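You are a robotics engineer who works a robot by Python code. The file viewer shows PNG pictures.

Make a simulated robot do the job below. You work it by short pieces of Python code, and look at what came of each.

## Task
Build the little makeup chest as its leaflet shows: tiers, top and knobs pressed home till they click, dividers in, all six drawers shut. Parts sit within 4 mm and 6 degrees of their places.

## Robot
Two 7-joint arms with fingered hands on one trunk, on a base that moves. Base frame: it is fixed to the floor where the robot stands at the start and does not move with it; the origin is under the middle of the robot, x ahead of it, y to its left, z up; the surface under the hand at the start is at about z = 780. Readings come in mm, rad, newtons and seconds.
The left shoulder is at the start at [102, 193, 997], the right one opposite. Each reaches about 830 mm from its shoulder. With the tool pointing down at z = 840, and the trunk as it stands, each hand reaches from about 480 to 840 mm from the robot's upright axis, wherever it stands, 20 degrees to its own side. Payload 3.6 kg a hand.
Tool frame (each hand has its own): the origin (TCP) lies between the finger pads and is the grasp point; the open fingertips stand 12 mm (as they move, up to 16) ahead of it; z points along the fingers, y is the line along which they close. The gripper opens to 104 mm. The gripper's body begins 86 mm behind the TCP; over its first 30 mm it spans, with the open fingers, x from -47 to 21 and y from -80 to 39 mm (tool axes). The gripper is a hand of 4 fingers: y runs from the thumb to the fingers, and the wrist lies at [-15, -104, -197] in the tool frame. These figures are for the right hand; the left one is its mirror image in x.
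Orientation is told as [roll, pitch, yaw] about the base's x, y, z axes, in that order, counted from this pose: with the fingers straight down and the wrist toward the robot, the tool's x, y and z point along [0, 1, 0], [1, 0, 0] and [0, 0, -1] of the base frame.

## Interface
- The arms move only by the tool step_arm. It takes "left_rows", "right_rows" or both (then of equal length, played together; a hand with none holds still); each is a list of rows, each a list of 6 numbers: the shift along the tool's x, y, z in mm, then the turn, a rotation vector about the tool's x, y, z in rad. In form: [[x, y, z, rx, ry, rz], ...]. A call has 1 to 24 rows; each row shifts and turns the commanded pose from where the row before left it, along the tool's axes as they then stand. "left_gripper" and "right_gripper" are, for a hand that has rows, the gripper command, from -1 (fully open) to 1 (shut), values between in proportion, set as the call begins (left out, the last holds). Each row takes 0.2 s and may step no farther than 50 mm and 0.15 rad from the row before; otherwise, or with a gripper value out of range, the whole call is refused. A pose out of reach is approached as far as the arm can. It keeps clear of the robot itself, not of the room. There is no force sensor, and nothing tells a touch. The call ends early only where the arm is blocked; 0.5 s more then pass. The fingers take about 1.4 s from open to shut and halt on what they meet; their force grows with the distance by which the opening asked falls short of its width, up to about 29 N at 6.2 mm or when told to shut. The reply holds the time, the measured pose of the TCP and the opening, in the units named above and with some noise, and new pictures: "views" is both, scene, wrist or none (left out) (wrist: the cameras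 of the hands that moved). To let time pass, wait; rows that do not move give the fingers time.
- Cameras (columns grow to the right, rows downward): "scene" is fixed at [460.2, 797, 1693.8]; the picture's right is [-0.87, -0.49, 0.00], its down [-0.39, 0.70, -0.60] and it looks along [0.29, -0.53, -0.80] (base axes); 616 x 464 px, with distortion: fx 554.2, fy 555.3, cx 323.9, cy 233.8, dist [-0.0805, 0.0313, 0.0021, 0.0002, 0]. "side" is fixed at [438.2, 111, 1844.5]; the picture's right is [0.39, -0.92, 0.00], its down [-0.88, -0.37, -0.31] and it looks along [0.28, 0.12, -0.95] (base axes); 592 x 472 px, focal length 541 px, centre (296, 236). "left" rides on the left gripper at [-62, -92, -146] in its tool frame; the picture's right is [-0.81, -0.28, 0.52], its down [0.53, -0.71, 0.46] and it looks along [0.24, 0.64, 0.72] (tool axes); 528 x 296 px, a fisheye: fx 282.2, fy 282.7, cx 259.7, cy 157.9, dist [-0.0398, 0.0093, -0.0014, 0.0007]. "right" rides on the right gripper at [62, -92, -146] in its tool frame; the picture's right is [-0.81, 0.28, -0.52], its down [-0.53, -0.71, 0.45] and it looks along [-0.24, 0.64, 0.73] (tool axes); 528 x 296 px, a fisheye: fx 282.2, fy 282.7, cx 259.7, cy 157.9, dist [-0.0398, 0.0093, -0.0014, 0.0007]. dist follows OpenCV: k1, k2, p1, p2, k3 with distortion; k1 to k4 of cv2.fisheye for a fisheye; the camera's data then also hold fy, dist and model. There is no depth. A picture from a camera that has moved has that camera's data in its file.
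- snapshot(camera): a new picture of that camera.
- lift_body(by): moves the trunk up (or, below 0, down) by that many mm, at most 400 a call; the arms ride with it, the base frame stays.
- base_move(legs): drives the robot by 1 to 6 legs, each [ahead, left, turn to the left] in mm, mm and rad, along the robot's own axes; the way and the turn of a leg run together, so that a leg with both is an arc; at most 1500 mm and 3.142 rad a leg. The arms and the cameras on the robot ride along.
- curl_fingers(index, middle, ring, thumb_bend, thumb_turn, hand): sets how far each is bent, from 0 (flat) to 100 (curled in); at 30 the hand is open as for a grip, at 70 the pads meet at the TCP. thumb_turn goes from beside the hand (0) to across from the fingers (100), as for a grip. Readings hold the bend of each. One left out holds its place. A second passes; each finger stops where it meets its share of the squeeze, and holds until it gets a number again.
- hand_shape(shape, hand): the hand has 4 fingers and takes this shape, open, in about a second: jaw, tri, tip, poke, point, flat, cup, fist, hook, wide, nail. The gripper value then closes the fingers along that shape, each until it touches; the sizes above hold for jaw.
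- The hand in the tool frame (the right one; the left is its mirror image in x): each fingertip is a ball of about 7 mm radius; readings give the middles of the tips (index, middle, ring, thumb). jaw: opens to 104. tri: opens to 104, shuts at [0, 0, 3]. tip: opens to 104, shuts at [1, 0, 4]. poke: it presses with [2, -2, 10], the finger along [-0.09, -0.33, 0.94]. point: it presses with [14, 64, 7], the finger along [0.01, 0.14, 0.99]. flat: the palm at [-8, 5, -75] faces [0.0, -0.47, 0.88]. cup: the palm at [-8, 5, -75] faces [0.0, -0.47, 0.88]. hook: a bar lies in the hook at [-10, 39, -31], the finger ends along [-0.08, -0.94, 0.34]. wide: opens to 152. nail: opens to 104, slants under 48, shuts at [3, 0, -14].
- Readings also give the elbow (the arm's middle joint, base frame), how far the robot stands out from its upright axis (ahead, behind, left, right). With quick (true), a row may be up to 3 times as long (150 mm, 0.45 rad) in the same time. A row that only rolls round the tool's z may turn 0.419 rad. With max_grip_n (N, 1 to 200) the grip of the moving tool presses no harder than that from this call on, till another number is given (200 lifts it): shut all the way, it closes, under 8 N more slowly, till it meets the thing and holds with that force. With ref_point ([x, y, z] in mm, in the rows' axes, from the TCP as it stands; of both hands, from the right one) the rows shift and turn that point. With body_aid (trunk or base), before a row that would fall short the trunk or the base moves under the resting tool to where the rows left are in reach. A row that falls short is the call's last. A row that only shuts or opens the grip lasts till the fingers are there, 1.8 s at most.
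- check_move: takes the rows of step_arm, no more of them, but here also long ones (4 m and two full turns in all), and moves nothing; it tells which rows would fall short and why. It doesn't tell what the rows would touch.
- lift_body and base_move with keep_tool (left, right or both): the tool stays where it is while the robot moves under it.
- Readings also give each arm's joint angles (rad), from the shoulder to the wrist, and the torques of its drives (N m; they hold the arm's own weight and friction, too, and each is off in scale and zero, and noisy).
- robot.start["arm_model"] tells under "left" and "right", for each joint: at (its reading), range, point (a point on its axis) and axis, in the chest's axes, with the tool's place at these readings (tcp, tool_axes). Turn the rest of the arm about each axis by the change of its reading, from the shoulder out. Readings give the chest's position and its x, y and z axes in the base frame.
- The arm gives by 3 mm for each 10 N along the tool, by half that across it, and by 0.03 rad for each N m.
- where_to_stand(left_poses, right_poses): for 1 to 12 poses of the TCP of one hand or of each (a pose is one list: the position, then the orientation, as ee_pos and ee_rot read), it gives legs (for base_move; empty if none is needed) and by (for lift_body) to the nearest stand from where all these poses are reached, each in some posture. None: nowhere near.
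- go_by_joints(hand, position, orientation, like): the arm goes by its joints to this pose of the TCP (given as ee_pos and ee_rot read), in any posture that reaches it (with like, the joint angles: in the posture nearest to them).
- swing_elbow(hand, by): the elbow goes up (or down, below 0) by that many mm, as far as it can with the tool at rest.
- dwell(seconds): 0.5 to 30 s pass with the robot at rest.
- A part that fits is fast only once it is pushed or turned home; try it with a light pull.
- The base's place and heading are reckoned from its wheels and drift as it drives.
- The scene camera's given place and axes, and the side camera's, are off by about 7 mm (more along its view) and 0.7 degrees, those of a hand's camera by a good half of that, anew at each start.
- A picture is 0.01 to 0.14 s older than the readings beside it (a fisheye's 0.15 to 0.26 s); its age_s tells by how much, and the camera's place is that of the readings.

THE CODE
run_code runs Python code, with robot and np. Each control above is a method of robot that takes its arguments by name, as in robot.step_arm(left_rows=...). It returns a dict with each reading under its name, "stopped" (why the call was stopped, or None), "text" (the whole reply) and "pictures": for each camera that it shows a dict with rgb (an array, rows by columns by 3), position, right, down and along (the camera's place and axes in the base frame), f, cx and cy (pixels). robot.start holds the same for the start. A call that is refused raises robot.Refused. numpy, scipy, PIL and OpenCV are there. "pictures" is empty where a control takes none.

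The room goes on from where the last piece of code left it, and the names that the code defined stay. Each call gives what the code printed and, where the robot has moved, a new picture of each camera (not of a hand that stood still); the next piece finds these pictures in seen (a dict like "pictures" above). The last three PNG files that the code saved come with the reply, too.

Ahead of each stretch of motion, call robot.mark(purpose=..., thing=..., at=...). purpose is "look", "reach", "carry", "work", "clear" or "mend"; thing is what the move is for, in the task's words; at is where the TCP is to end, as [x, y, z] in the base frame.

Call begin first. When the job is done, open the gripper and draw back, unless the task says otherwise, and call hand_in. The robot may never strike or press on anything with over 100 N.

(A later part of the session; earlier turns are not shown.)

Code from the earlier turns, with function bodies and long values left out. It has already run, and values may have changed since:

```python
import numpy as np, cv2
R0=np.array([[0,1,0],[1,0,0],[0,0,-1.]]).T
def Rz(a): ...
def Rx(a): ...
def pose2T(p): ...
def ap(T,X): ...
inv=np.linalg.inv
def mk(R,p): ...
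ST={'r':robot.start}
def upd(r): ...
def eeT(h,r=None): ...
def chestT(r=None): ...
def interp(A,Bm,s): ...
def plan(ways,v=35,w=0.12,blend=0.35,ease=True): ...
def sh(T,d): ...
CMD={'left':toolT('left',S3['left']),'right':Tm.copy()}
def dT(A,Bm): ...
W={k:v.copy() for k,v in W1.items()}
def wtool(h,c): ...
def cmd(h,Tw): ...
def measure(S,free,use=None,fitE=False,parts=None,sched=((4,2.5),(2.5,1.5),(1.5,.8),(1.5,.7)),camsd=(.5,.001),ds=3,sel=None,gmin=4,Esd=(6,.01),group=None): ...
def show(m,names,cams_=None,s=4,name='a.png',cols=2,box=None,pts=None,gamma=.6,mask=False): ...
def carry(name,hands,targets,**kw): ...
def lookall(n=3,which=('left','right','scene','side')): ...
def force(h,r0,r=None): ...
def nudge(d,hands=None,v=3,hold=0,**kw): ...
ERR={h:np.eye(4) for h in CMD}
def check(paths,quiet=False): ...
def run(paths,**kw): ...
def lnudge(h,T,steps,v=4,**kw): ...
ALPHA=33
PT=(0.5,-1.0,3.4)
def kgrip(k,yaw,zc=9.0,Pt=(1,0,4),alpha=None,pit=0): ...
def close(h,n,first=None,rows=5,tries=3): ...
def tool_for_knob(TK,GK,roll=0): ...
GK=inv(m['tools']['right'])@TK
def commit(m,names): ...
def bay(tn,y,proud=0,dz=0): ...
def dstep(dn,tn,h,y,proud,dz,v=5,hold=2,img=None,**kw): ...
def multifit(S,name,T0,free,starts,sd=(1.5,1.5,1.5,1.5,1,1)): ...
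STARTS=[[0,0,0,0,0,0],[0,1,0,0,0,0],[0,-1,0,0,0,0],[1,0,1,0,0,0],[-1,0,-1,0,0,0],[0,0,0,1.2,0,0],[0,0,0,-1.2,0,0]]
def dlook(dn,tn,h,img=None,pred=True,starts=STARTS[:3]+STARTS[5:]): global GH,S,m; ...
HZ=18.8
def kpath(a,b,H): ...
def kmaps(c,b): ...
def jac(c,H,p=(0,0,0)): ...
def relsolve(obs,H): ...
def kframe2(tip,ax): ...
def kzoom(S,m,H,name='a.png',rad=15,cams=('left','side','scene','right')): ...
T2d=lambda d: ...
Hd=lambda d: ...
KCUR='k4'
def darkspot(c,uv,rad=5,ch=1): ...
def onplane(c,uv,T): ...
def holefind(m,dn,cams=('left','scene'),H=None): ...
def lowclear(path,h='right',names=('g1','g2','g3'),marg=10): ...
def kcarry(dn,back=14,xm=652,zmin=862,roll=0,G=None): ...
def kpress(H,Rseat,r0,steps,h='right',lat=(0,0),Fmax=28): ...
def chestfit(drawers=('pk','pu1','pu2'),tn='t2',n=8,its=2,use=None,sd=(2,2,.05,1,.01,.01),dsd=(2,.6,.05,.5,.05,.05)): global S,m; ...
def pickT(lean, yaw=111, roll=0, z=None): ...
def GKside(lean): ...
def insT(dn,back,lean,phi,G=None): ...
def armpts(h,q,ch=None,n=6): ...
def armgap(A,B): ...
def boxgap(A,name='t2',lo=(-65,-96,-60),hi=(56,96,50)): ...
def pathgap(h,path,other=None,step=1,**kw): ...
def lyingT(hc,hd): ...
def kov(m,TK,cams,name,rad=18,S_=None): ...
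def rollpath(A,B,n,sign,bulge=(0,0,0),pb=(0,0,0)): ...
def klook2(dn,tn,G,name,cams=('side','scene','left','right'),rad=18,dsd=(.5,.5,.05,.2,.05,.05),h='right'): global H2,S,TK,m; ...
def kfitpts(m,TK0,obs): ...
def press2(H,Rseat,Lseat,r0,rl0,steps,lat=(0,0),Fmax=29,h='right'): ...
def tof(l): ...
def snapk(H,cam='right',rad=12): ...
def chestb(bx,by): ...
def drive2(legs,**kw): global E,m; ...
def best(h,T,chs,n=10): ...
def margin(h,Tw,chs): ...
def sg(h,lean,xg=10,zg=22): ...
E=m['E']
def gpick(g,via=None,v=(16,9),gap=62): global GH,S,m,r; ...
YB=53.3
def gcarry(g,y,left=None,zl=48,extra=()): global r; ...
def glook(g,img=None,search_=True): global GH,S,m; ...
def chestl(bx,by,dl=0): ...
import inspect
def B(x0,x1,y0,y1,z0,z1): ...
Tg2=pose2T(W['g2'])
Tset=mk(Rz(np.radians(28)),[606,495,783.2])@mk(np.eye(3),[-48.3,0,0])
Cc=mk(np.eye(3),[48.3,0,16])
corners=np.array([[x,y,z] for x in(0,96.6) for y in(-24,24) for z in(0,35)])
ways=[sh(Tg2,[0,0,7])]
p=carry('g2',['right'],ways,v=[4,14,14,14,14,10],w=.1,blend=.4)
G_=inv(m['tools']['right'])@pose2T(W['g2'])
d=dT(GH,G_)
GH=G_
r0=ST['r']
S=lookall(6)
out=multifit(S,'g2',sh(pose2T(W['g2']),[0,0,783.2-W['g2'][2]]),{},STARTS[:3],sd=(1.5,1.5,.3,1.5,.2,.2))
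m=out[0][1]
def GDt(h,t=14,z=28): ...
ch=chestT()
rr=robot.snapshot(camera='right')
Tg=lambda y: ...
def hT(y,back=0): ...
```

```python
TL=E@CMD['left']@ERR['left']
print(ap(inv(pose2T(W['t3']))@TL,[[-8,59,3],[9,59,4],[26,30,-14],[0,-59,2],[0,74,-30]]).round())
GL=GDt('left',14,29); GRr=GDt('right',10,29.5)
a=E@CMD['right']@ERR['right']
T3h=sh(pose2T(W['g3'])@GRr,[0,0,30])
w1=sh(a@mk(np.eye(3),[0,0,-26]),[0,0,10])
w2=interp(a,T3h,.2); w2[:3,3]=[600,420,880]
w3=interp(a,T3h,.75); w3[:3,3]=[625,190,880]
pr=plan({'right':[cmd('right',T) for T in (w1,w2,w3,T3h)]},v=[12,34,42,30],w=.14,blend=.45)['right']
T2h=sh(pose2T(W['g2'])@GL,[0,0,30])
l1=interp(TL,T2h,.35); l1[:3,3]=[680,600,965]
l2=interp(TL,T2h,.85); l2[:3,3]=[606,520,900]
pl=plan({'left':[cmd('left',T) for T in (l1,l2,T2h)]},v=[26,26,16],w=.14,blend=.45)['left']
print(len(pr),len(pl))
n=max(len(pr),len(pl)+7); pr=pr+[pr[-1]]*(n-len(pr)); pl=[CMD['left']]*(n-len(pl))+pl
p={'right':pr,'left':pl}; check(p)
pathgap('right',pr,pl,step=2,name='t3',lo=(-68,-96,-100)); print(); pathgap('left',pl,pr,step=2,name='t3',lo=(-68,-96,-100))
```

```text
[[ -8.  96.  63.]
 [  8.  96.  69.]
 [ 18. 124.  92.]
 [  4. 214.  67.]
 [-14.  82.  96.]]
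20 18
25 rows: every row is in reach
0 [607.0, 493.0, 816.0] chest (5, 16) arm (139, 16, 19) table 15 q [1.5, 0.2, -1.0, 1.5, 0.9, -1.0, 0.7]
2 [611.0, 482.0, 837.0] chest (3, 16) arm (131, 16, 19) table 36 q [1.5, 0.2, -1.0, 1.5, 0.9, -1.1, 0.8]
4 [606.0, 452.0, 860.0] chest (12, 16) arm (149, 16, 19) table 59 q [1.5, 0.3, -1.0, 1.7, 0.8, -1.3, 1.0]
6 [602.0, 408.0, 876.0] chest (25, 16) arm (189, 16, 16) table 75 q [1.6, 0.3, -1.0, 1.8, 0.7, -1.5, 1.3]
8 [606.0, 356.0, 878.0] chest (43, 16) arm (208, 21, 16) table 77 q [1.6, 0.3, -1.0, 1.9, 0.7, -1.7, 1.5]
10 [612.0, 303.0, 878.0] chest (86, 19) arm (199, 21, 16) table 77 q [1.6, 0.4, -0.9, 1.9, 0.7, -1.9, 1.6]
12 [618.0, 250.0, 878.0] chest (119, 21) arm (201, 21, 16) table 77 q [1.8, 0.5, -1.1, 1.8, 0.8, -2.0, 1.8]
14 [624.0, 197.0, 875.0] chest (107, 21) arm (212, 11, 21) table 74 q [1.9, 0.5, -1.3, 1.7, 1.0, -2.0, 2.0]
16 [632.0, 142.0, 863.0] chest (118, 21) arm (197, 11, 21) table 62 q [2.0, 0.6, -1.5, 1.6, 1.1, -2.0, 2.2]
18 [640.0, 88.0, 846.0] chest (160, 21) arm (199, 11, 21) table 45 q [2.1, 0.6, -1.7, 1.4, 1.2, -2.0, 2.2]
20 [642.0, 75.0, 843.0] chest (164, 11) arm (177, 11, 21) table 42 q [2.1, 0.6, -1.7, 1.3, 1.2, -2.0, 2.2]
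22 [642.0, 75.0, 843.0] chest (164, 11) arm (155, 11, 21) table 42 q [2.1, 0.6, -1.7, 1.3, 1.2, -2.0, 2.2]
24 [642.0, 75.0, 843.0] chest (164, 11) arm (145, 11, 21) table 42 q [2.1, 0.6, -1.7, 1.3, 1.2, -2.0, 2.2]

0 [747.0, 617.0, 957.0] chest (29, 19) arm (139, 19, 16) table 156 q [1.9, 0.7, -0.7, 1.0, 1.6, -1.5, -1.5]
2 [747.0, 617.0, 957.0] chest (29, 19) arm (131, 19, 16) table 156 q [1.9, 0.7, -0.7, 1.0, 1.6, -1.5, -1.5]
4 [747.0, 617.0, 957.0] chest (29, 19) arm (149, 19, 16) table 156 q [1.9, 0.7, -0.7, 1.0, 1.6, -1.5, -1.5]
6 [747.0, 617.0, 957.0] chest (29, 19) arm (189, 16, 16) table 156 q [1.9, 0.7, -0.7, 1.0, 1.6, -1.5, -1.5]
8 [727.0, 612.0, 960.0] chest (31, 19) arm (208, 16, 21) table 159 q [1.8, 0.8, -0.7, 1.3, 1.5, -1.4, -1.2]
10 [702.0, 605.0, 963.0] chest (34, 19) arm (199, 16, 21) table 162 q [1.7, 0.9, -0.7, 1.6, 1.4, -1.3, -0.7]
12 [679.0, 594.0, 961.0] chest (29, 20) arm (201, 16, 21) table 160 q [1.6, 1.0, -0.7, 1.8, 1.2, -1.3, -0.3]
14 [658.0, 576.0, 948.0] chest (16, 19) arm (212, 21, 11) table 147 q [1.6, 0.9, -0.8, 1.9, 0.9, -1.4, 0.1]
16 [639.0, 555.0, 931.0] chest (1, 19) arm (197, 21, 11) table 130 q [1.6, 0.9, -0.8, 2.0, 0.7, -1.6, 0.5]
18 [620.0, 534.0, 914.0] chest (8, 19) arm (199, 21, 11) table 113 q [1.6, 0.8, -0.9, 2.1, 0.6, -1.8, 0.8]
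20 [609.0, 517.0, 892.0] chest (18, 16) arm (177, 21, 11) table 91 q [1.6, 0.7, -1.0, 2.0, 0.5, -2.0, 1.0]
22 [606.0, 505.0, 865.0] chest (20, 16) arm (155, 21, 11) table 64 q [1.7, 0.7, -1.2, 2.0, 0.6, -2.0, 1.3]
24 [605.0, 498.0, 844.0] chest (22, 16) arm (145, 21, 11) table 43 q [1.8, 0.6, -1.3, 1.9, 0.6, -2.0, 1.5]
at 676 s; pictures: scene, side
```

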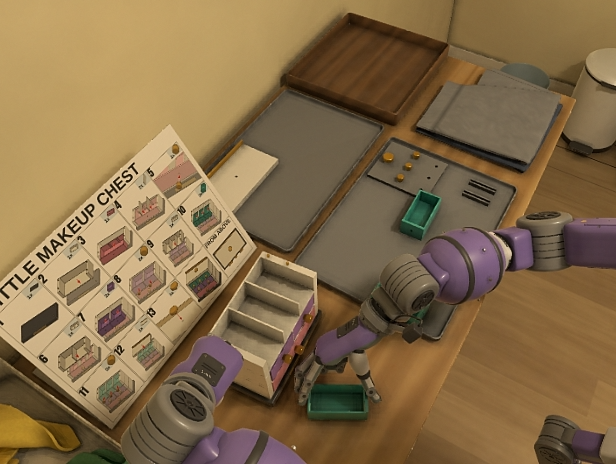

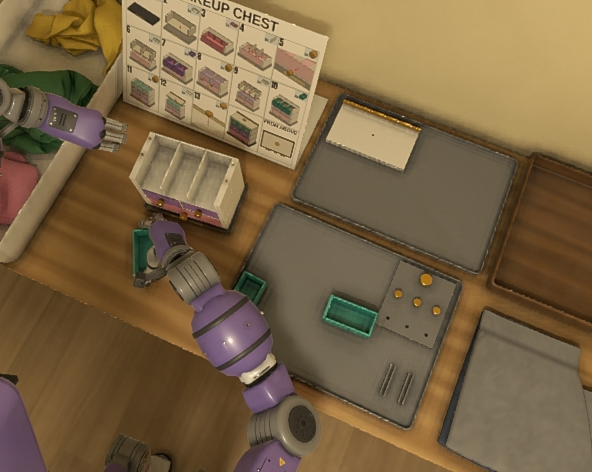

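```python
HO=np.array([[x,y,z,r_] for x in(9,-9) for y,z,r_ in((59,3,7.5),(62,-10,8),(64,-22,9),(63,-35,9),(62,-47,11),(52,-62,10),(42,-76,11),(28,-92,14))]+
  [[0,-59,2,7.5],[0,-59,-10,8],[0,-59,-24,9.5],[0,-56,-45,11],[0,-50,-70,18],[-26,30,-24,9.5],[-26,15,-25,9],[-26,2,-30,9],[-27,28,-50,10],[-27,22,-75,12],[-27,20,-92,16],
   [-13,-5,-100,32],[-13,-35,-115,36],[-14,-70,-150,38],[-15,-104,-197,42],[62,-92,-146,26]],float)
def hgap(h,Tw,extra=()):
    P=ap(Tw,HO[:,:3]*([1,1,1] if h=='right' else [-1,1,1])); L=ap(inv(pose2T(W['t3'])),P); o=[]
    bxs=[((-51,-90,-87),(50,90,43.6)),((-56,-96,-103),(56,96,-87)),((-64,-7,-71),(-50,7,-57)),((-65,33,-28),(-50,47,-14)),((-64,-47,-28),(-50,-33,-14))]+list(extra)
    d=np.min([np.linalg.norm(np.maximum(np.maximum(np.array(lo)-L,L-np.array(hi)),0),axis=1)-HO[:,3] for lo,hi in bxs],0)
    return round(d.min()),int(d.argmin())
def ogap(h,Tw,name,lo=(0,-24,0),hi=(96.6,24,35)):
    P=ap(Tw,HO[:,:3]*([1,1,1] if h=='right' else [-1,1,1])); L=ap(inv(pose2T(W[name])),P)
    d=np.linalg.norm(np.maximum(np.maximum(np.array(lo)-L,L-np.array(hi)),0),axis=1)-HO[:,3]; return round(d.min())
w1=sh(a@mk(np.eye(3),[0,0,-16]),[0,0,18])
w2=interp(a,T3h,.2); w2[:3,3]=[585,425,885]
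w3=interp(a,T3h,.75); w3[:3,3]=[620,190,880]
pr=plan({'right':[cmd('right',T) for T in (w1,w2,w3,T3h)]},v=[10,32,42,28],w=.14,blend=.45)['right']
l1=interp(TL,T2h,.35); l1[:3,3]=[660,610,970]
l2=interp(TL,T2h,.85); l2[:3,3]=[592,515,895]
pl=plan({'left':[cmd('left',T) for T in (l1,l2,T2h)]},v=[26,26,14],w=.14,blend=.45)['left']
print([ (hgap('right',E@T@ERR['right'])[0],ogap('right',E@T@ERR['right'],'g2'),ogap('right',E@T@ERR['right'],'g1'),ogap('right',E@T@ERR['right'],'g3')) for T in [CMD['right']]+pr])
print([ (hgap('left',E@T@ERR['left'])[0],ogap('left',E@T@ERR['left'],'g2')) for T in [CMD['left']]+pl], hgap('left',pose2T(W['g2'])@GL))
```

```text
[(7, 3, 98, 229), (4, 3, 102, 230), (2, 4, 108, 234), (2, 7, 115, 238), (9, 13, 119, 245), (20, 28, 123, 255), (32, 47, 117, 260), (36, 66, 104, 255), (41, 88, 87, 238), (46, 102, 68, 215), (58, 114, 45, 188), (79, 128, 38, 162), (106, 143, 38, 132), (137, 160, 45, 103), (140, 179, 61, 75), (132, 198, 60, 52), (128, 218, 57, 37), (129, 239, 60, 32), (136, 261, 68, 27), (150, 284, 82, 21), (171, 309, 101, 15), (182, 321, 111, 15)]
[(12, 158), (14, 157), (18, 155), (21, 154), (25, 154), (25, 151), (23, 146), (18, 138), (13, 128), (10, 116), (13, 104), (20, 92), (26, 80), (31, 68), (31, 56), (26, 44), (20, 31), (17, 19), (15, 14)] (12, 4)
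at 676 s; pictures: none, as the robot has not moved
```

```python
w1=sh(a,[0.5,-3,17]); w1b=sh(a,[-14,-22,42])
pr=plan({'right':[cmd('right',T) for T in (w1,w1b,w2,w3,T3h)]},v=[8,18,34,42,28],w=.14,blend=.4)['right']
gaps=[ (hgap('right',E@T@ERR['right'])[0],ogap('right',E@T@ERR['right'],'g2')) for T in [CMD['right']]+pr[:9]]; print(gaps)
n=max(len(pr),len(pl)+6); pr=pr+[pr[-1]]*(n-len(pr)); pl_=[CMD['left']]*(n-len(pl))+pl
p={'right':pr,'left':pl_}
if min(g[0] for g in gaps)>=3 and check(p):
    robot.mark(purpose='reach',thing='green drawers',at=(pose2T(W['g2'])@GL)[:3,3].round().tolist())
    upd(robot.hand_shape(shape='tri',hand='left'))
    r=run(p,grip={'left':-1,'right':-1},max_grip_n=200,hold=2)
    S=lookall(6); m=measure(S,{'g2':[2,2,.1,2,.1,.1],'g3':[1,1,.1,1,.1,.1],'g1':[1,1,.1,1,.1,.1]},camsd=(1.5,.002)); commit(m,['g1','g2','g3'])
    for h,g in(('left','g2'),('right','g3')):
        Tr=inv(pose2T(W[g]))@m['tools'][h]; print(h,np.round(Tr[:3],2),'ee',ap(inv(pose2T(W[g])),(E@eeT(h))[:3,3]),'tips',ap(Tr,r[h+'_fingertips']).round(1).tolist())
    show(m,['g2','t3'],s=2,name='t2.png',cols=2)
```

```text
[(7, 3), (5, 3), (3, 3), (7, 3), (18, 14), (28, 25), (39, 41), (36, 57), (41, 76), (45, 97)]
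24 rows: every row is in reach
t686.1 right pos [641.6  78.2 842.5] err [-2.43  0.82 -0.16] [0.34 0.12 0.22] gap 97.3 q [2.24, 0.53, -1.92, 1.33, 1.37, -1.85, 2.26] elb [440.7, 7.1, 1112.7]
t686.1 left pos [607.6 499.4 841.5] err [ 2.91 -0.2  -2.48] [ 0.18 -0.58 -0.06] gap 103.9 q [1.7, 0.59, -1.22, 1.91, 0.56, -2.0, 1.42] elb [406.3, 675.5, 986.5]
n 6140 med 0.216
g2 [561.74 472.85 783.08  28.71   0.12  -0.23] d [-0.35 -1.81 -0.04 -0.13  0.03  0.02] sd [0.18 0.27 0.1  0.23 0.09 0.1 ]
g3 [642.39 123.07 785.1  -89.2   -0.02   0.02] d [-0.05  0.07  0.02 -0.06 -0.02  0.02] sd [0.25 0.24 0.1  0.18 0.09 0.1 ]
g1 [546.76 282.36 785.06  -4.92  -0.01   0.01] d [ 0.36 -0.23 -0.    0.19 -0.01  0.  ] sd [0.24 0.32 0.1  0.31 0.1  0.1 ]
cams {'left': [2.56, -1.15, 0.15, 0.05, -0.0, -0.02], 'right': [-0.4, -0.56, 1.87, -0.02, 0.01, 0.01], 'scene': [0.09, 0.09, -0.13, 0.01, 0.01, -0.02], 'side': [0.07, -0.06, 0.13, -0.0, 0.0, 0.02]} E [ 0. -0. -0.]
left [[-0.    1.    0.01 51.98]
 [ 0.97  0.    0.24 -2.31]
 [ 0.24  0.01 -0.97 57.42]] ee [52.53 -1.   58.53] tips [[110.7, -10.3, 53.5], [111.7, 7.7, 55.8], [44.6, 9.8, 116.7], [-6.9, -1.6, 54.3]]
right [[-0.01  1.   -0.01 47.91]
 [ 0.98  0.01 -0.18 -3.01]
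 [-0.18 -0.01 -0.98 58.06]] ee [46.99 -3.36 57.39] tips [[105.9, 5.3, 53.7], [106.3, -11.9, 55.4], [41.4, -18.1, 118.1], [-11.4, -3.3, 57.7]]
at 698 s; pictures: scene, right, left, side
```

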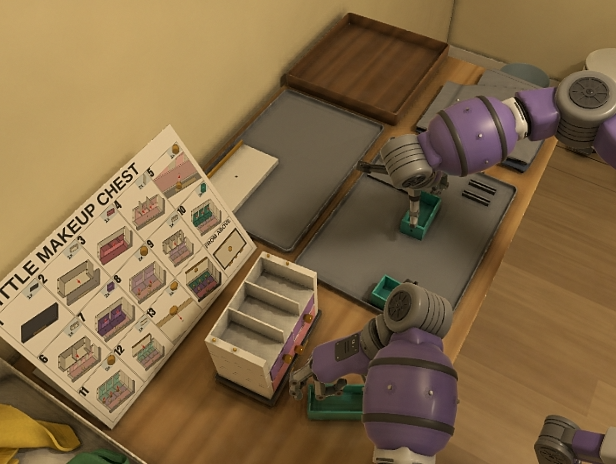

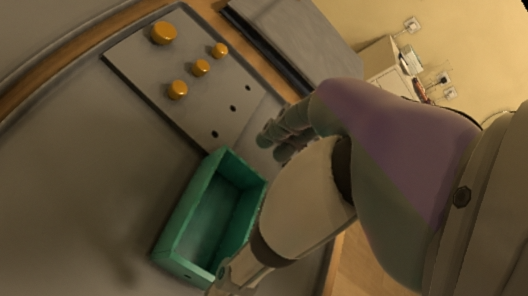

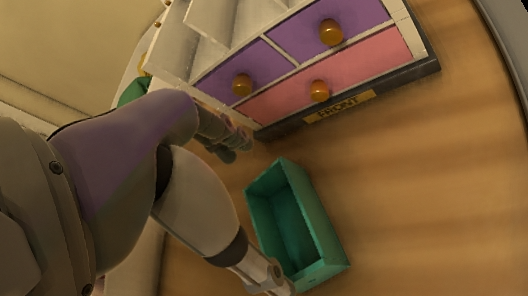

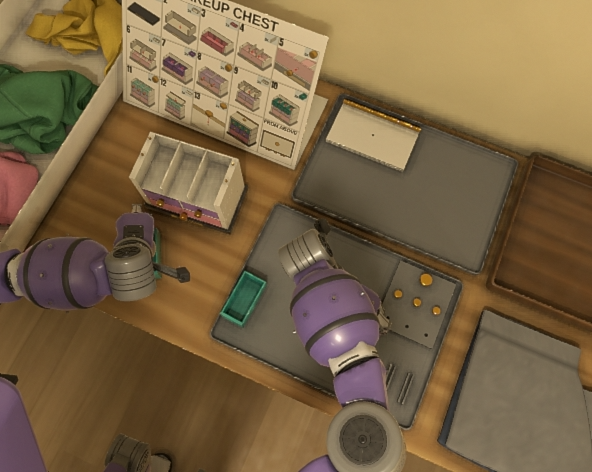

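```python
print(r['text'])
a1=robot.snapshot(camera='right')['pictures']['right']['rgb'].astype(float)
a2=robot.snapshot(camera='right')['pictures']['right']['rgb'].astype(float)
b1=robot.snapshot(camera='side')['pictures']['side']['rgb'].astype(float)
b2=robot.snapshot(camera='side')['pictures']['side']['rgb'].astype(float)
from PIL import Image
import cv2
d1=cv2.GaussianBlur(np.abs(a1-a2).mean(2),(0,0),2); d2=cv2.GaussianBlur(np.abs(b1-b2).mean(2),(0,0),2)
print(d1.max(),np.unravel_index(d1.argmax(),d1.shape),np.median(d1),d2.max(),np.unravel_index(d2.argmax(),d2.shape),np.median(d2))
```

```text
t: 686.1
left_ee_pos: [607.6, 499.4, 841.5]
left_ee_rot: [0.233, -0.011, 0.509]
left_finger_gap: 103.9
left_shape: tri
left_bend: [30.0, 30.0, 95.0, 30.0, 97.0]
left_fingertips: [[-8.9, 58.7, 2.6], [9.1, 59.7, 4.7], [25.8, -6.6, -54.8], [0.2, -58.9, 2.5]]
left_joint angles: [1.698, 0.592, -1.218, 1.909, 0.564, -2.005, 1.419]
left_joint torques: [12.39, 1.4, 6.26, 1.5, -0.66, -0.03, -0.03]
left_elbow: [406.3, 675.5, 986.5]
right_ee_pos: [641.6, 78.2, 842.5]
right_ee_rot: [-0.18, 0.011, -1.545]
right_finger_gap: 97.3
right_shape: tri
right_bend: [31.0, 30.0, 95.0, 13.0, 97.0]
right_fingertips: [[8.6, 58.1, 2.2], [-8.7, 58.4, 3.6], [-25.6, -7.3, -56.3], [0.2, -59.3, 1.0]]
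right_joint angles: [2.241, 0.529, -1.925, 1.333, 1.37, -1.85, 2.257]
right_joint torques: [17.58, -0.29, 5.93, -0.77, -0.42, -0.59, 0.02]
right_elbow: [440.7, 7.1, 1112.7]
left joints allow a turn about the tool's z of: [4.014, -1.92]
right joints allow a turn about the tool's z of: [0.873, -3.491]
trunk travel left (down, up): [-328.0, 209.0]
robot x, y, heading: [74.1, 331.2, 0.006]
stands out: [674.0, 279.0, 413.0, 403.0]
chest position: [138.5, 331.7, 1108.3]
chest axes: [[0.8405, 0.0052, -0.5418], [-0.0062, 1.0, 0.0], [0.5418, 0.0034, 0.8405]]
5.147016665102994 (np.int64(95), np.int64(446)) 1.2045413875486752 2.684596942157249 (np.int64(225), np.int64(316)) 0.795945832340887
at 702 s; pictures: none, as the robot has not moved
```

```python
# hand-position estimate: mean of camera and joint readings
def seterr3(m,h,w=.6):
    Tc=m['tools'][h].copy(); Te=E@eeT(h); Tc[:3,3]=w*Tc[:3,3]+(1-w)*Te[:3,3]; ERR[h]=inv(E@CMD[h])@Tc
old=ERR['left'].copy(); seterr3(m,'left'); ERR['left']=interp(old,ERR['left'],.75); print(ERR['left'][:3,3])
Tg=pose2T(W['g2'])@GL
r=run(plan({'left':[cmd('left',sh(Tg,[0,0,18])),cmd('left',Tg)]},v=[6,7],w=.1),hold=2)
S=lookall(5); Tp=pose2T(W['g2']); m=measure(S,{'g2':[1,1,.1,1,.1,.1]},camsd=(1.5,.002)); commit(m,['g2'])
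Tr=inv(pose2T(W['g2']))@m['tools']['left']; print(np.round(Tr[:3],2),'ee',ap(inv(pose2T(W['g2'])),(E@eeT('left'))[:3,3]),'tips',ap(Tr,r['left_fingertips']).round(1).tolist())
print(r['right_bend'],r['right_fingertips'],r['right_finger_gap'])
show(m,['g2'],s=3,name='t1.png',cols=2)
```

```text
[-2.2   1.41  2.4 ]
t705.5 left pos [603.5 498.3 812.3] err [ 2.05 -0.49 -2.54] [ 0.22 -0.34 -0.08] gap 103.9 q [1.74, 0.61, -1.36, 1.89, 0.61, -1.92, 1.52] elb [403.8, 681.6, 994.4]
n 6086 med 0.202
g2 [561.51 472.5  783.07  28.79   0.11  -0.18] d [-0.23 -0.35 -0.01  0.08 -0.01  0.05] sd [0.21 0.3  0.1  0.25 0.1  0.1 ]
cams {'left': [1.9, -0.29, 0.28, 0.07, -0.07, -0.01], 'right': [-0.39, -0.53, 1.85, -0.01, 0.0, 0.02], 'scene': [0.1, 0.09, -0.09, 0.01, 0.01, -0.02], 'side': [0.07, -0.06, 0.11, -0.0, 0.0, 0.02]} E [ 0. -0. -0.]
[[-0.    1.   -0.   47.92]
 [ 0.97  0.    0.24 -1.27]
 [ 0.24 -0.   -0.97 27.85]] ee [48.85  0.29 29.32] tips [[106.6, -9.2, 23.2], [107.6, 8.8, 25.5], [41.3, 10.6, 87.2], [-11.0, -0.6, 25.5]]
[31.0, 30.0, 95.0, 13.0, 97.0] [[8.6, 58.1, 2.2], [-8.7, 58.4, 3.6], [-25.6, -7.3, -56.3], [0.2, -59.3, 1.0]] 97.3
at 715 s; pictures: scene, left, side
```

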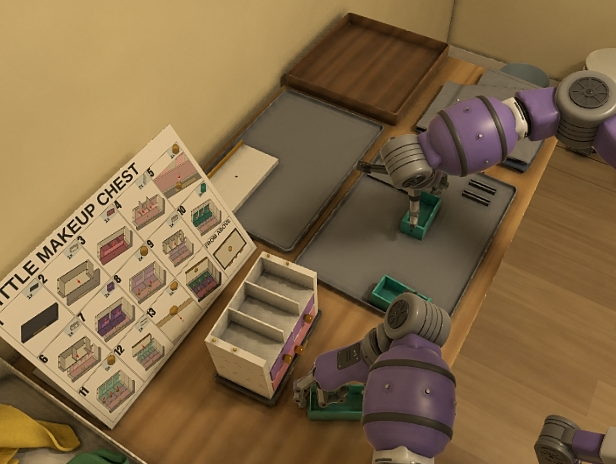

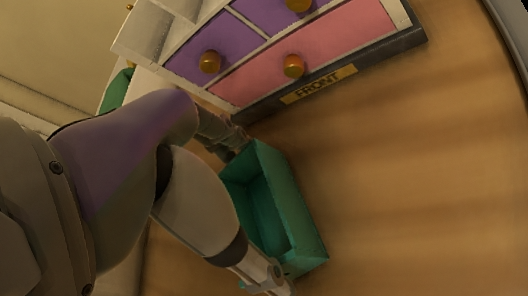

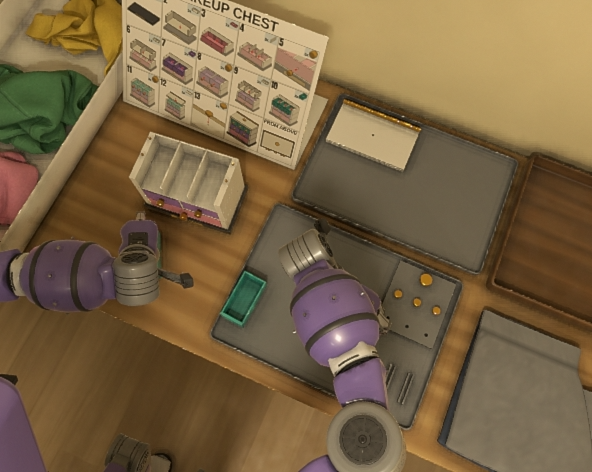

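```python
r=close('left',14,rows=4)
S=lookall(5); m=measure(S,{'g2':[1,1,.3,1.5,.5,.5]},camsd=(1.5,.002)); commit(m,['g2']); GH=inv(m['tools']['left'])@pose2T(W['g2']); print(np.round(inv(GH)[:3],2))
def gway(g,y,h,extra=None,hov=49):
    A=pose2T(W[g]); Bb=bay('t3',y,27,hov); Cc=mk(np.eye(3),[48.3,0,0])
    c0=sh(A,[0,0,10])
    c1=interp(A@Cc,Bb@Cc,.55); c1[:3,3]=[min((A@Cc)[0,3]+6,612),(A@Cc)[1,3]*.5+(Bb@Cc)[1,3]*.5,900] ; c1=c1@inv(Cc)
    c2=interp(A@Cc,Bb@Cc,.9); c2[:3,3]=[650,(A@Cc)[1,3]*.1+(Bb@Cc)[1,3]*.9-5,Bb[2,3]+12]; c2=c2@inv(Cc)
    ways=[c0]+(extra if extra is not None else [c1,c2])+[sh(Bb,[-14,-1,6]),Bb]
    p=carry(g,[h],ways,v=[5]+[24]*(len(ways)-3)+[22,7],w=.1,blend=.45)
    Gi=inv(E@CMD[h])@A; o=[]
    for T in p[h]:
        D=E@T@Gi; L=ap(inv(pose2T(W['t3']))@D,corners); dd=np.linalg.norm(np.maximum(np.maximum(np.array([-65,-96,-103])-L,L-np.array([56,96,49.6])),0),axis=1).min()
        o.append((hgap(h,E@T@ERR[h])[0],round(dd)))
    print(o); return p
p=gway('g2',YB,'left'); check(p); pathgap('left',p['left'],step=4,name='t3',lo=(-68,-96,-100))
```

```text
gap 93.0 [[-8.9, 54.1, 3.6], [8.6, 52.5, 3.9], [25.2, -7.2, -60.9], [-0.2, -54.1, 2.8]]
n 6105 med 0.196
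g2 [560.45 472.76 782.8   29.05   0.92   0.15] d [-1.06  0.26 -0.27  0.26  0.81  0.33] sd [0.23 0.33 0.26 0.22 0.29 0.29]
cams {'left': [1.97, -0.29, 0.28, 0.06, -0.09, -0.02], 'right': [-0.35, -0.53, 1.85, -0.01, 0.0, 0.02], 'scene': [0.09, 0.08, -0.08, 0.01, 0.01, -0.02], 'side': [0.07, -0.06, 0.12, -0.0, 0.0, 0.02]} E [ 0. -0. -0.]
[[ 0.    1.    0.01 48.3 ]
 [ 0.97 -0.    0.24 -2.01]
 [ 0.24  0.01 -0.97 28.92]]
[(12, 34), (11, 34), (11, 33), (13, 32), (19, 31), (22, 30), (21, 27), (18, 19), (20, 6), (31, 7), (37, 12), (35, 11), (33, 9), (31, 7), (28, 4), (27, 3)]
16 rows: every row is in reach
0 [602.0, 497.0, 817.0] chest (25, 16) arm (153, 21, 11) table 16 q [1.7, 0.6, -1.4, 1.9, 0.6, -1.9, 1.5]
4 [605.0, 502.0, 880.0] chest (20, 16) arm (150, 21, 11) table 79 q [1.9, 0.7, -1.3, 2.0, 0.7, -1.9, 1.4]
8 [633.0, 507.0, 963.0] chest (32, 19) arm (168, 21, 11) table 162 q [2.0, 0.7, -1.2, 1.9, 0.8, -1.9, 1.1]
12 [706.0, 514.0, 977.0] chest (23, 20) arm (167, 21, 11) table 176 q [2.1, 0.6, -1.2, 1.6, 0.8, -1.7, 0.8]
15 [726.0, 515.0, 971.0] chest (17, 20) arm (165, 21, 11) table 170 q [2.1, 0.6, -1.2, 1.5, 0.8, -1.6, 0.8]
at 731 s; pictures: scene, left, side
```

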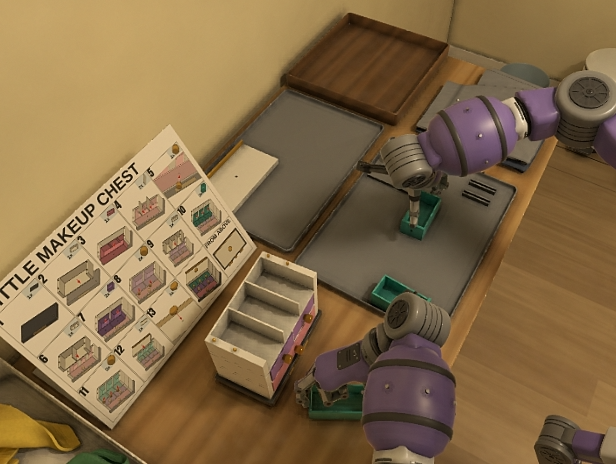

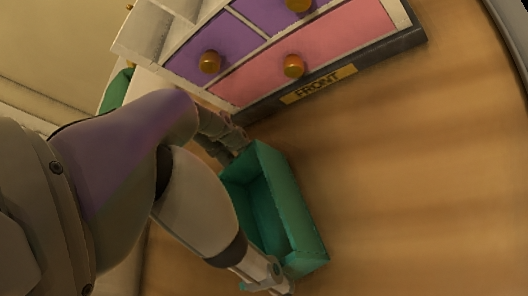

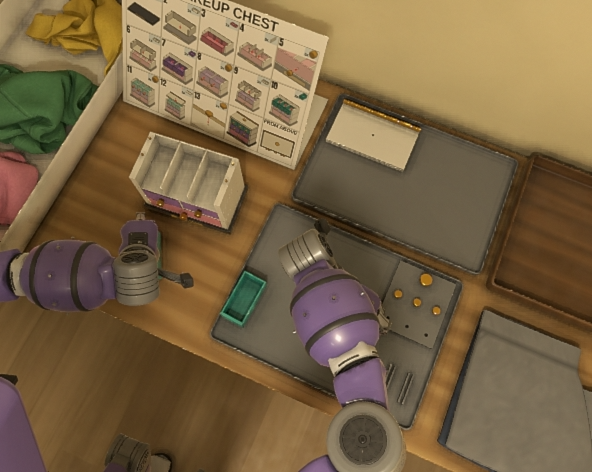

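```python
robot.mark(purpose='carry',thing='green drawer',at=(bay('t3',YB,27,.7)@inv(GH))[:3,3].round().tolist())
r=run(p,hold=2); print(r['left_fingertips'])
dlook('g2','t3','left','t2.png')
```

```text
t735.9 left pos [725.  517.4 968.6] err [ 0.3  -0.53 -2.63] [-0.11 -0.5  -0.09] gap 93.4 q [2.12, 0.6, -1.31, 1.52, 0.88, -1.57, 0.82] elb [426.0, 681.2, 1094.7]
[[-9.1, 52.8, 3.4], [8.9, 52.2, 3.5], [23.9, -3.9, -64.5], [-0.2, -55.6, 2.9]]
2100 rel [-76.62  55.64  50.03  -0.56  -0.35  -0.68] back bottom [19.97 54.69 50.63] back top [19.77 55.08 83.62]
2099 rel [-76.62  55.62  50.1   -0.51  -0.28  -0.57] back bottom [19.97 54.75 50.58] back top [19.81 55.08 83.57]
2096 rel [-76.65  55.75  50.01  -0.62  -0.4   -0.59] back bottom [19.94 54.7  50.69] back top [19.71 55.05 83.69]
slip [-0.33  0.78 -2.19] [-0.56 -0.22 -0.55]
at 748 s; pictures: scene, left, side
```

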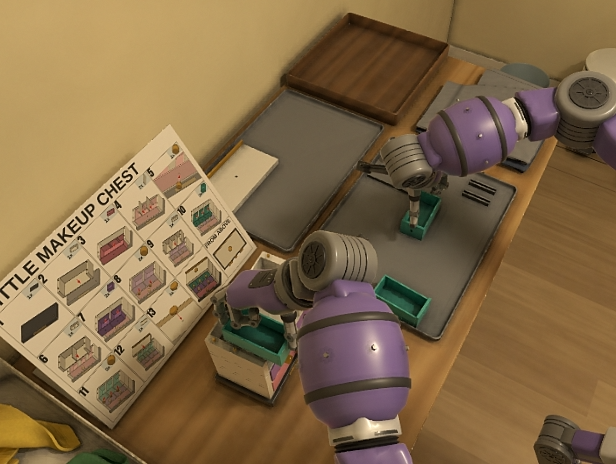

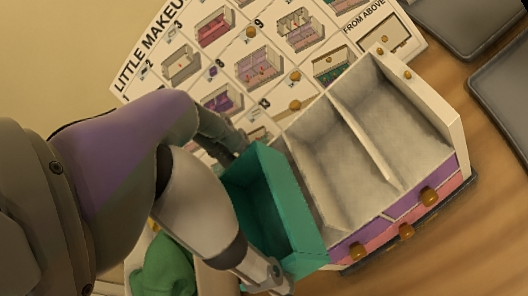

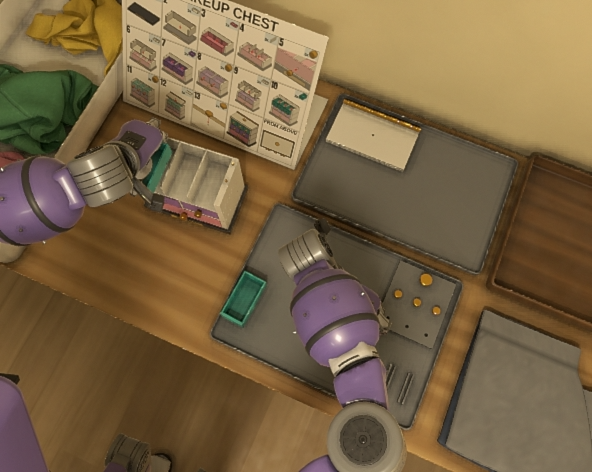

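```python
show(m,['g2','t3'],s=4,name='a.png',cols=2); print(np.round(m['W']['t3'],1), {k:np.round(inv(wtool(k,S[k]))@m['tools'][k],2)[:3,3] for k in('left',)})
```

```text
[758.8 463.3 886.2   4.3   0.    0. ] {'left': array([-0.89,  0.47,  0.96])}
at 748 s; pictures: none, as the robot has not moved
```

View /workdir/runs/start0/a.png

```text
read_image /workdir/runs/start0/a.png failed: ret.returncode=1, ret.stderr=b'convert: the picture is 4230x2374 pixels; each side may be at most 4096\n'
```

```python
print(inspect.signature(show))
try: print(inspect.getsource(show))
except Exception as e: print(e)
show(m,['g2','t3'],s=3,name='b.png',cols=2)
from PIL import Image
im=Image.open('b.png'); print(im.size)
A_=np.array(im); ys=np.where(A_.max((1,2))>0)[0]
im.crop((0,0,im.size[0],im.size[1])).resize((im.size[0]*2//3,im.size[1]*2//3),Image.LANCZOS).save('t1.png')
```

```text
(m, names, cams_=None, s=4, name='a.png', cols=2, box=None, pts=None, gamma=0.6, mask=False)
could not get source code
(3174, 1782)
at 748 s; pictures: none, as the robot has not moved
```

View /workdir/runs/start0/t1.png

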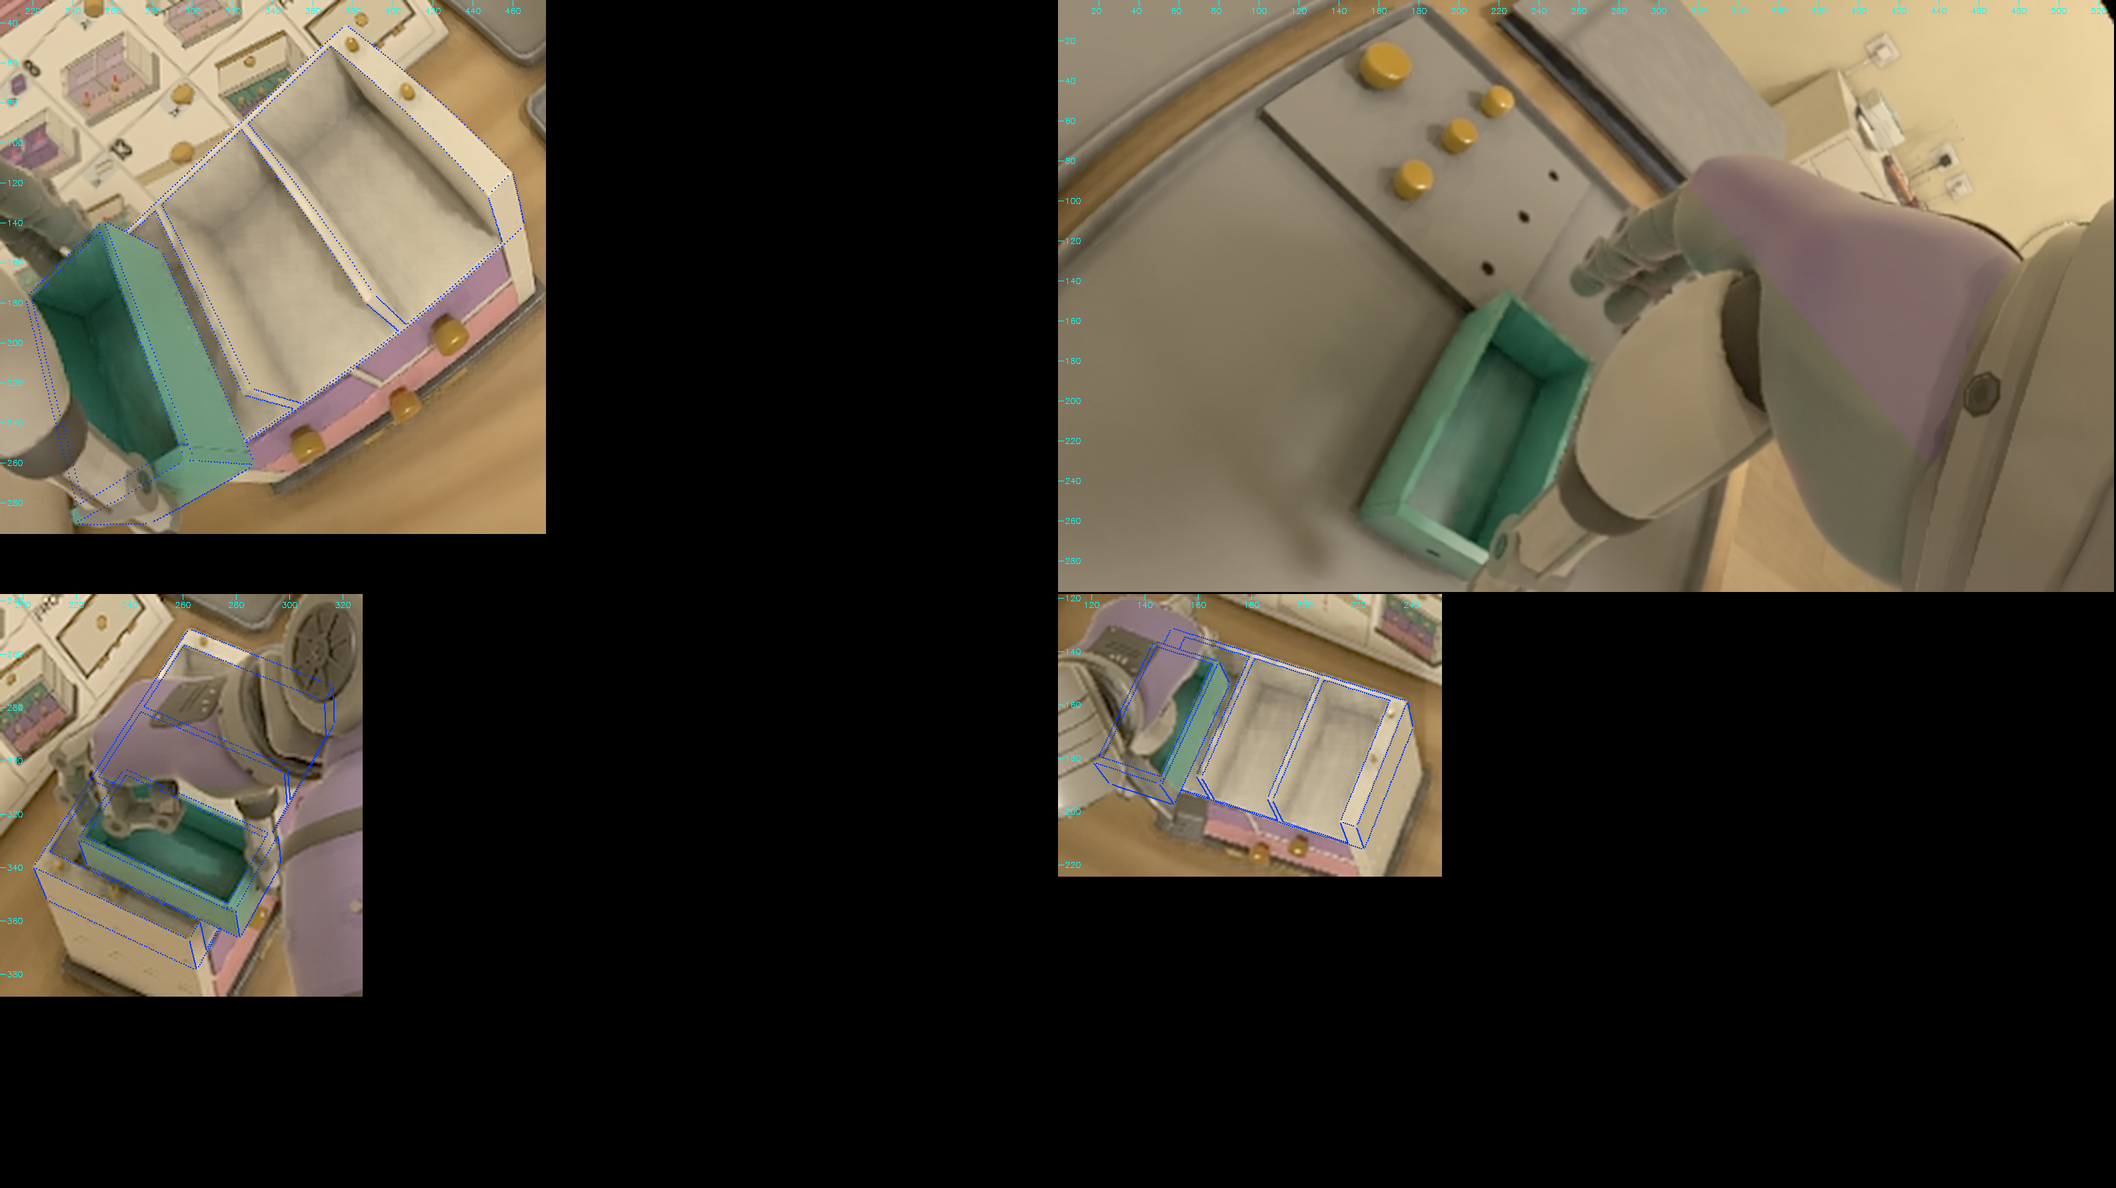

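```python
dstep('g2','t3','left',YB,27,43.0)
show(m,['g2','t3'],cams_=['left','scene','side'],s=3,name='t2.png',cols=3)
```

```text
t750.7 left pos [725.9 516.7 963.7] err [ 1.17  1.06 -3.59] [ 0.17 -0.36 -0.08] gap 92.1 q [2.12, 0.59, -1.32, 1.51, 0.87, -1.58, 0.83] elb [429.1, 675.1, 1095.3]
2025 rel [-77.24  54.15  45.95  -0.06  -0.42  -0.16] back bottom [19.36 54.06 46.67] back top [19.11 54.15 79.66]
2025 rel [-77.25  54.21  45.98  -0.06  -0.41  -0.03] back bottom [19.35 54.11 46.66] back top [19.12 54.13 79.66]
2024 rel [-77.25  54.19  45.97  -0.05  -0.41  -0.06] back bottom [19.35 54.1  46.65] back top [19.12 54.14 79.65]
slip [-0.02 -0.22 -0.29] [-0.34 -0.52 -0.01]
at 762 s; pictures: scene, left, side
```

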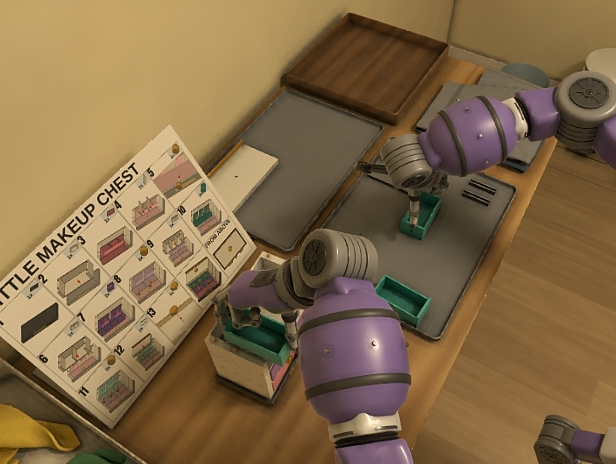

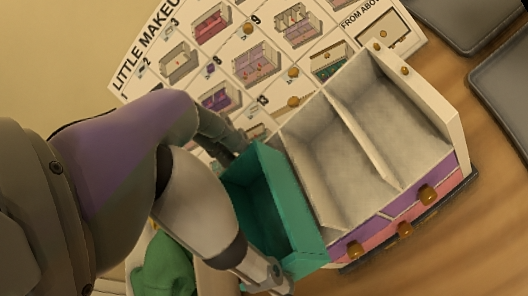

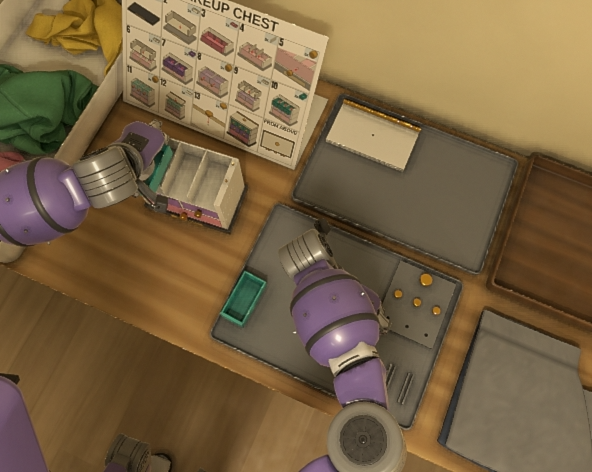

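```python
T3=pose2T(m['W']['t3']); r0=ST['r']
r=lnudge('left',T3,[[0,-.8,-1],[0,-.8,-7]],v=2,hold=1); print('F',force('left',r0).round(1),r['left_fingertips'])
dlook('g2','t3','left')
```

```text
t765.8 left pos [726.7 515.9 958.8] err [ 1.91  1.06 -1.49] [ 0.1  -0.25 -0.08] gap 92.1 q [2.1, 0.59, -1.33, 1.52, 0.86, -1.58, 0.83] elb [427.1, 675.1, 1089.9]
F [ 0.3 -0.1  0. ] [[-8.5, 52.0, 4.3], [8.9, 52.2, 3.5], [23.9, -3.9, -64.5], [0.1, -55.4, 2.9]]
1829 rel [-77.1   54.01  41.23   0.12  -0.74   1.38] back bottom [19.49 54.22 42.47] back top [19.07 53.42 75.46]
1819 rel [-77.09  54.66  41.47  -0.14  -0.74   2.19] back bottom [19.5  54.43 42.72] back top [19.07 53.17 75.69]
1816 rel [-76.99  54.22  41.21  -0.    -0.74   1.8 ] back bottom [19.6  54.21 42.45] back top [19.18 53.17 75.43]
slip [-0.12  0.02  1.43] [ 1.57 -0.35  0.19]
at 778 s; pictures: scene, left, side
```

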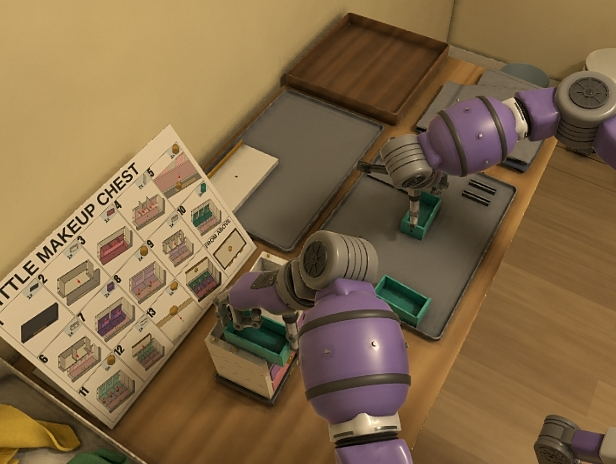

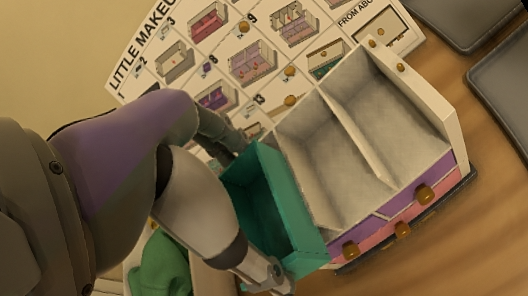

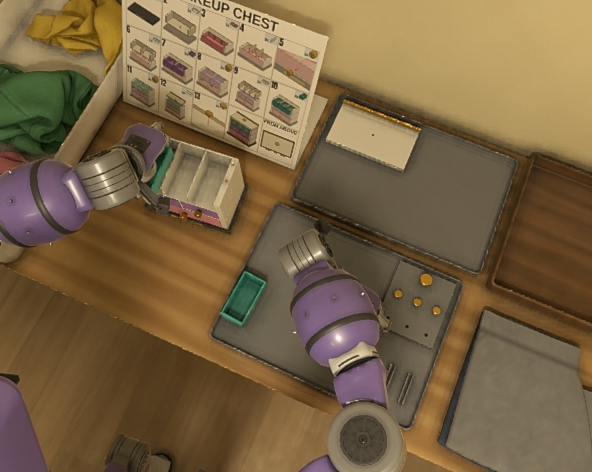

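```python
r=lnudge('left',T3,[[0,-1.0,0],[0,-1.0,-5]],v=2,hold=1); print('F',force('left',r0).round(1),r['left_fingertips'])
dlook('g2','t3','left')
```

```text
t781.0 left pos [727.9 515.4 953.5] err [ 3.03  1.55 -1.79] [ 0.23 -0.42 -0.08] gap 91.3 q [2.1, 0.59, -1.33, 1.52, 0.85, -1.57, 0.84] elb [429.3, 675.9, 1086.6]
F [-0.2 -0.5  0.3] [[-8.5, 52.0, 4.3], [8.9, 52.2, 3.5], [23.9, -3.9, -64.5], [0.8, -55.7, 3.1]]
1551 rel [-76.87  51.9   36.49   0.3   -1.21   2.19] back bottom [19.71 52.41 38.52] back top [19.02 51.14 71.49]
1460 rel [-76.45  52.34  34.74   0.1   -0.55   0.7 ] back bottom [20.14 52.51 35.66] back top [19.83 52.1  68.66]
1460 rel [-76.53  52.59  34.9    0.07  -0.58   0.93] back bottom [20.07 52.7  35.88] back top [19.74 52.17 68.87]
slip [-0.1  -0.22  0.38] [ 0.76 -0.44  0.16]
at 793 s; pictures: scene, left, side
```

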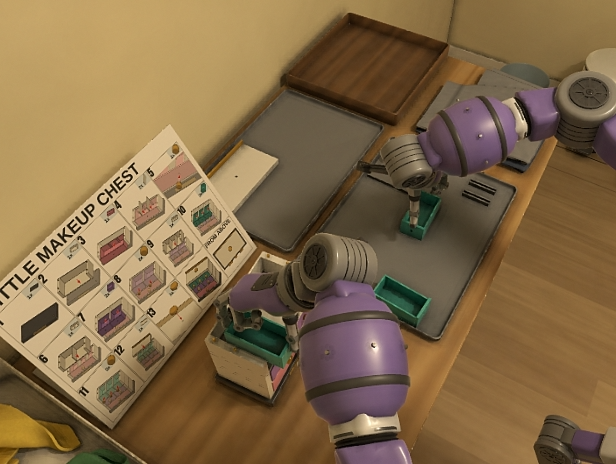

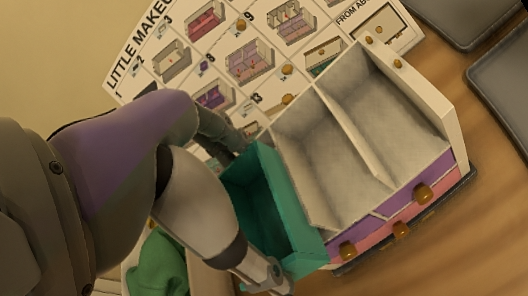

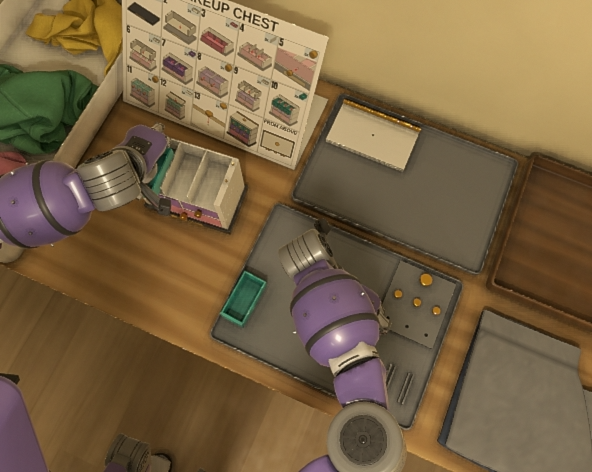

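```python
r=lnudge('left',T3,[[-.3,.6,-14],[-.5,.6,-28]],v=5,hold=0); print('F',force('left',r0).round(1))
if force('left',r0)[2]>-4:
    r=lnudge('left',T3,[[0,0,-3.5]],v=2,hold=1); print('F',force('left',r0).round(1),r['left_fingertips'])
dlook('g2','t3','left')
show(m,['g2','t3'],cams_=['left','scene','side'],s=3,name='t1.png',cols=3)
```

```text
t796.8 left pos [725.7 515.7 923.9] err [ 1.39  1.28 -3.39] [ 0.12 -0.43 -0.08] gap 91.4 q [2.04, 0.6, -1.34, 1.53, 0.81, -1.54, 0.87] elb [425.3, 678.2, 1075.6]
F [ 0.5 -0.6 -0.1]
t798.3 left pos [726.  514.1 923.4] err [ 1.69 -0.32 -0.39] [ 0.16 -0.19 -0.19] gap 91.4 q [2.04, 0.6, -1.34, 1.53, 0.81, -1.54, 0.87] elb [426.6, 681.0, 1069.4]
F [-0.9  0.6 -2. ] [[-8.5, 52.0, 4.3], [8.9, 52.2, 3.5], [23.9, -3.9, -64.5], [0.8, -55.7, 3.1]]
977 rel [-77.78  52.87   4.63  -0.09  -0.77   0.16] back bottom [18.81 52.71  5.93] back top [18.36 52.62 38.93]
947 rel [-77.77  53.09   4.63   0.06  -0.75   0.62] back bottom [18.82 53.19  5.9 ] back top [18.39 52.83 38.9 ]
945 rel [-77.76  53.03   4.63   0.04  -0.77   0.53] back bottom [18.83 53.09  5.92] back top [18.39 52.78 38.92]
slip [ 0.17  0.32 -1.22] [-1.97  0.44 -0.34]
at 810 s; pictures: scene, left, side
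```

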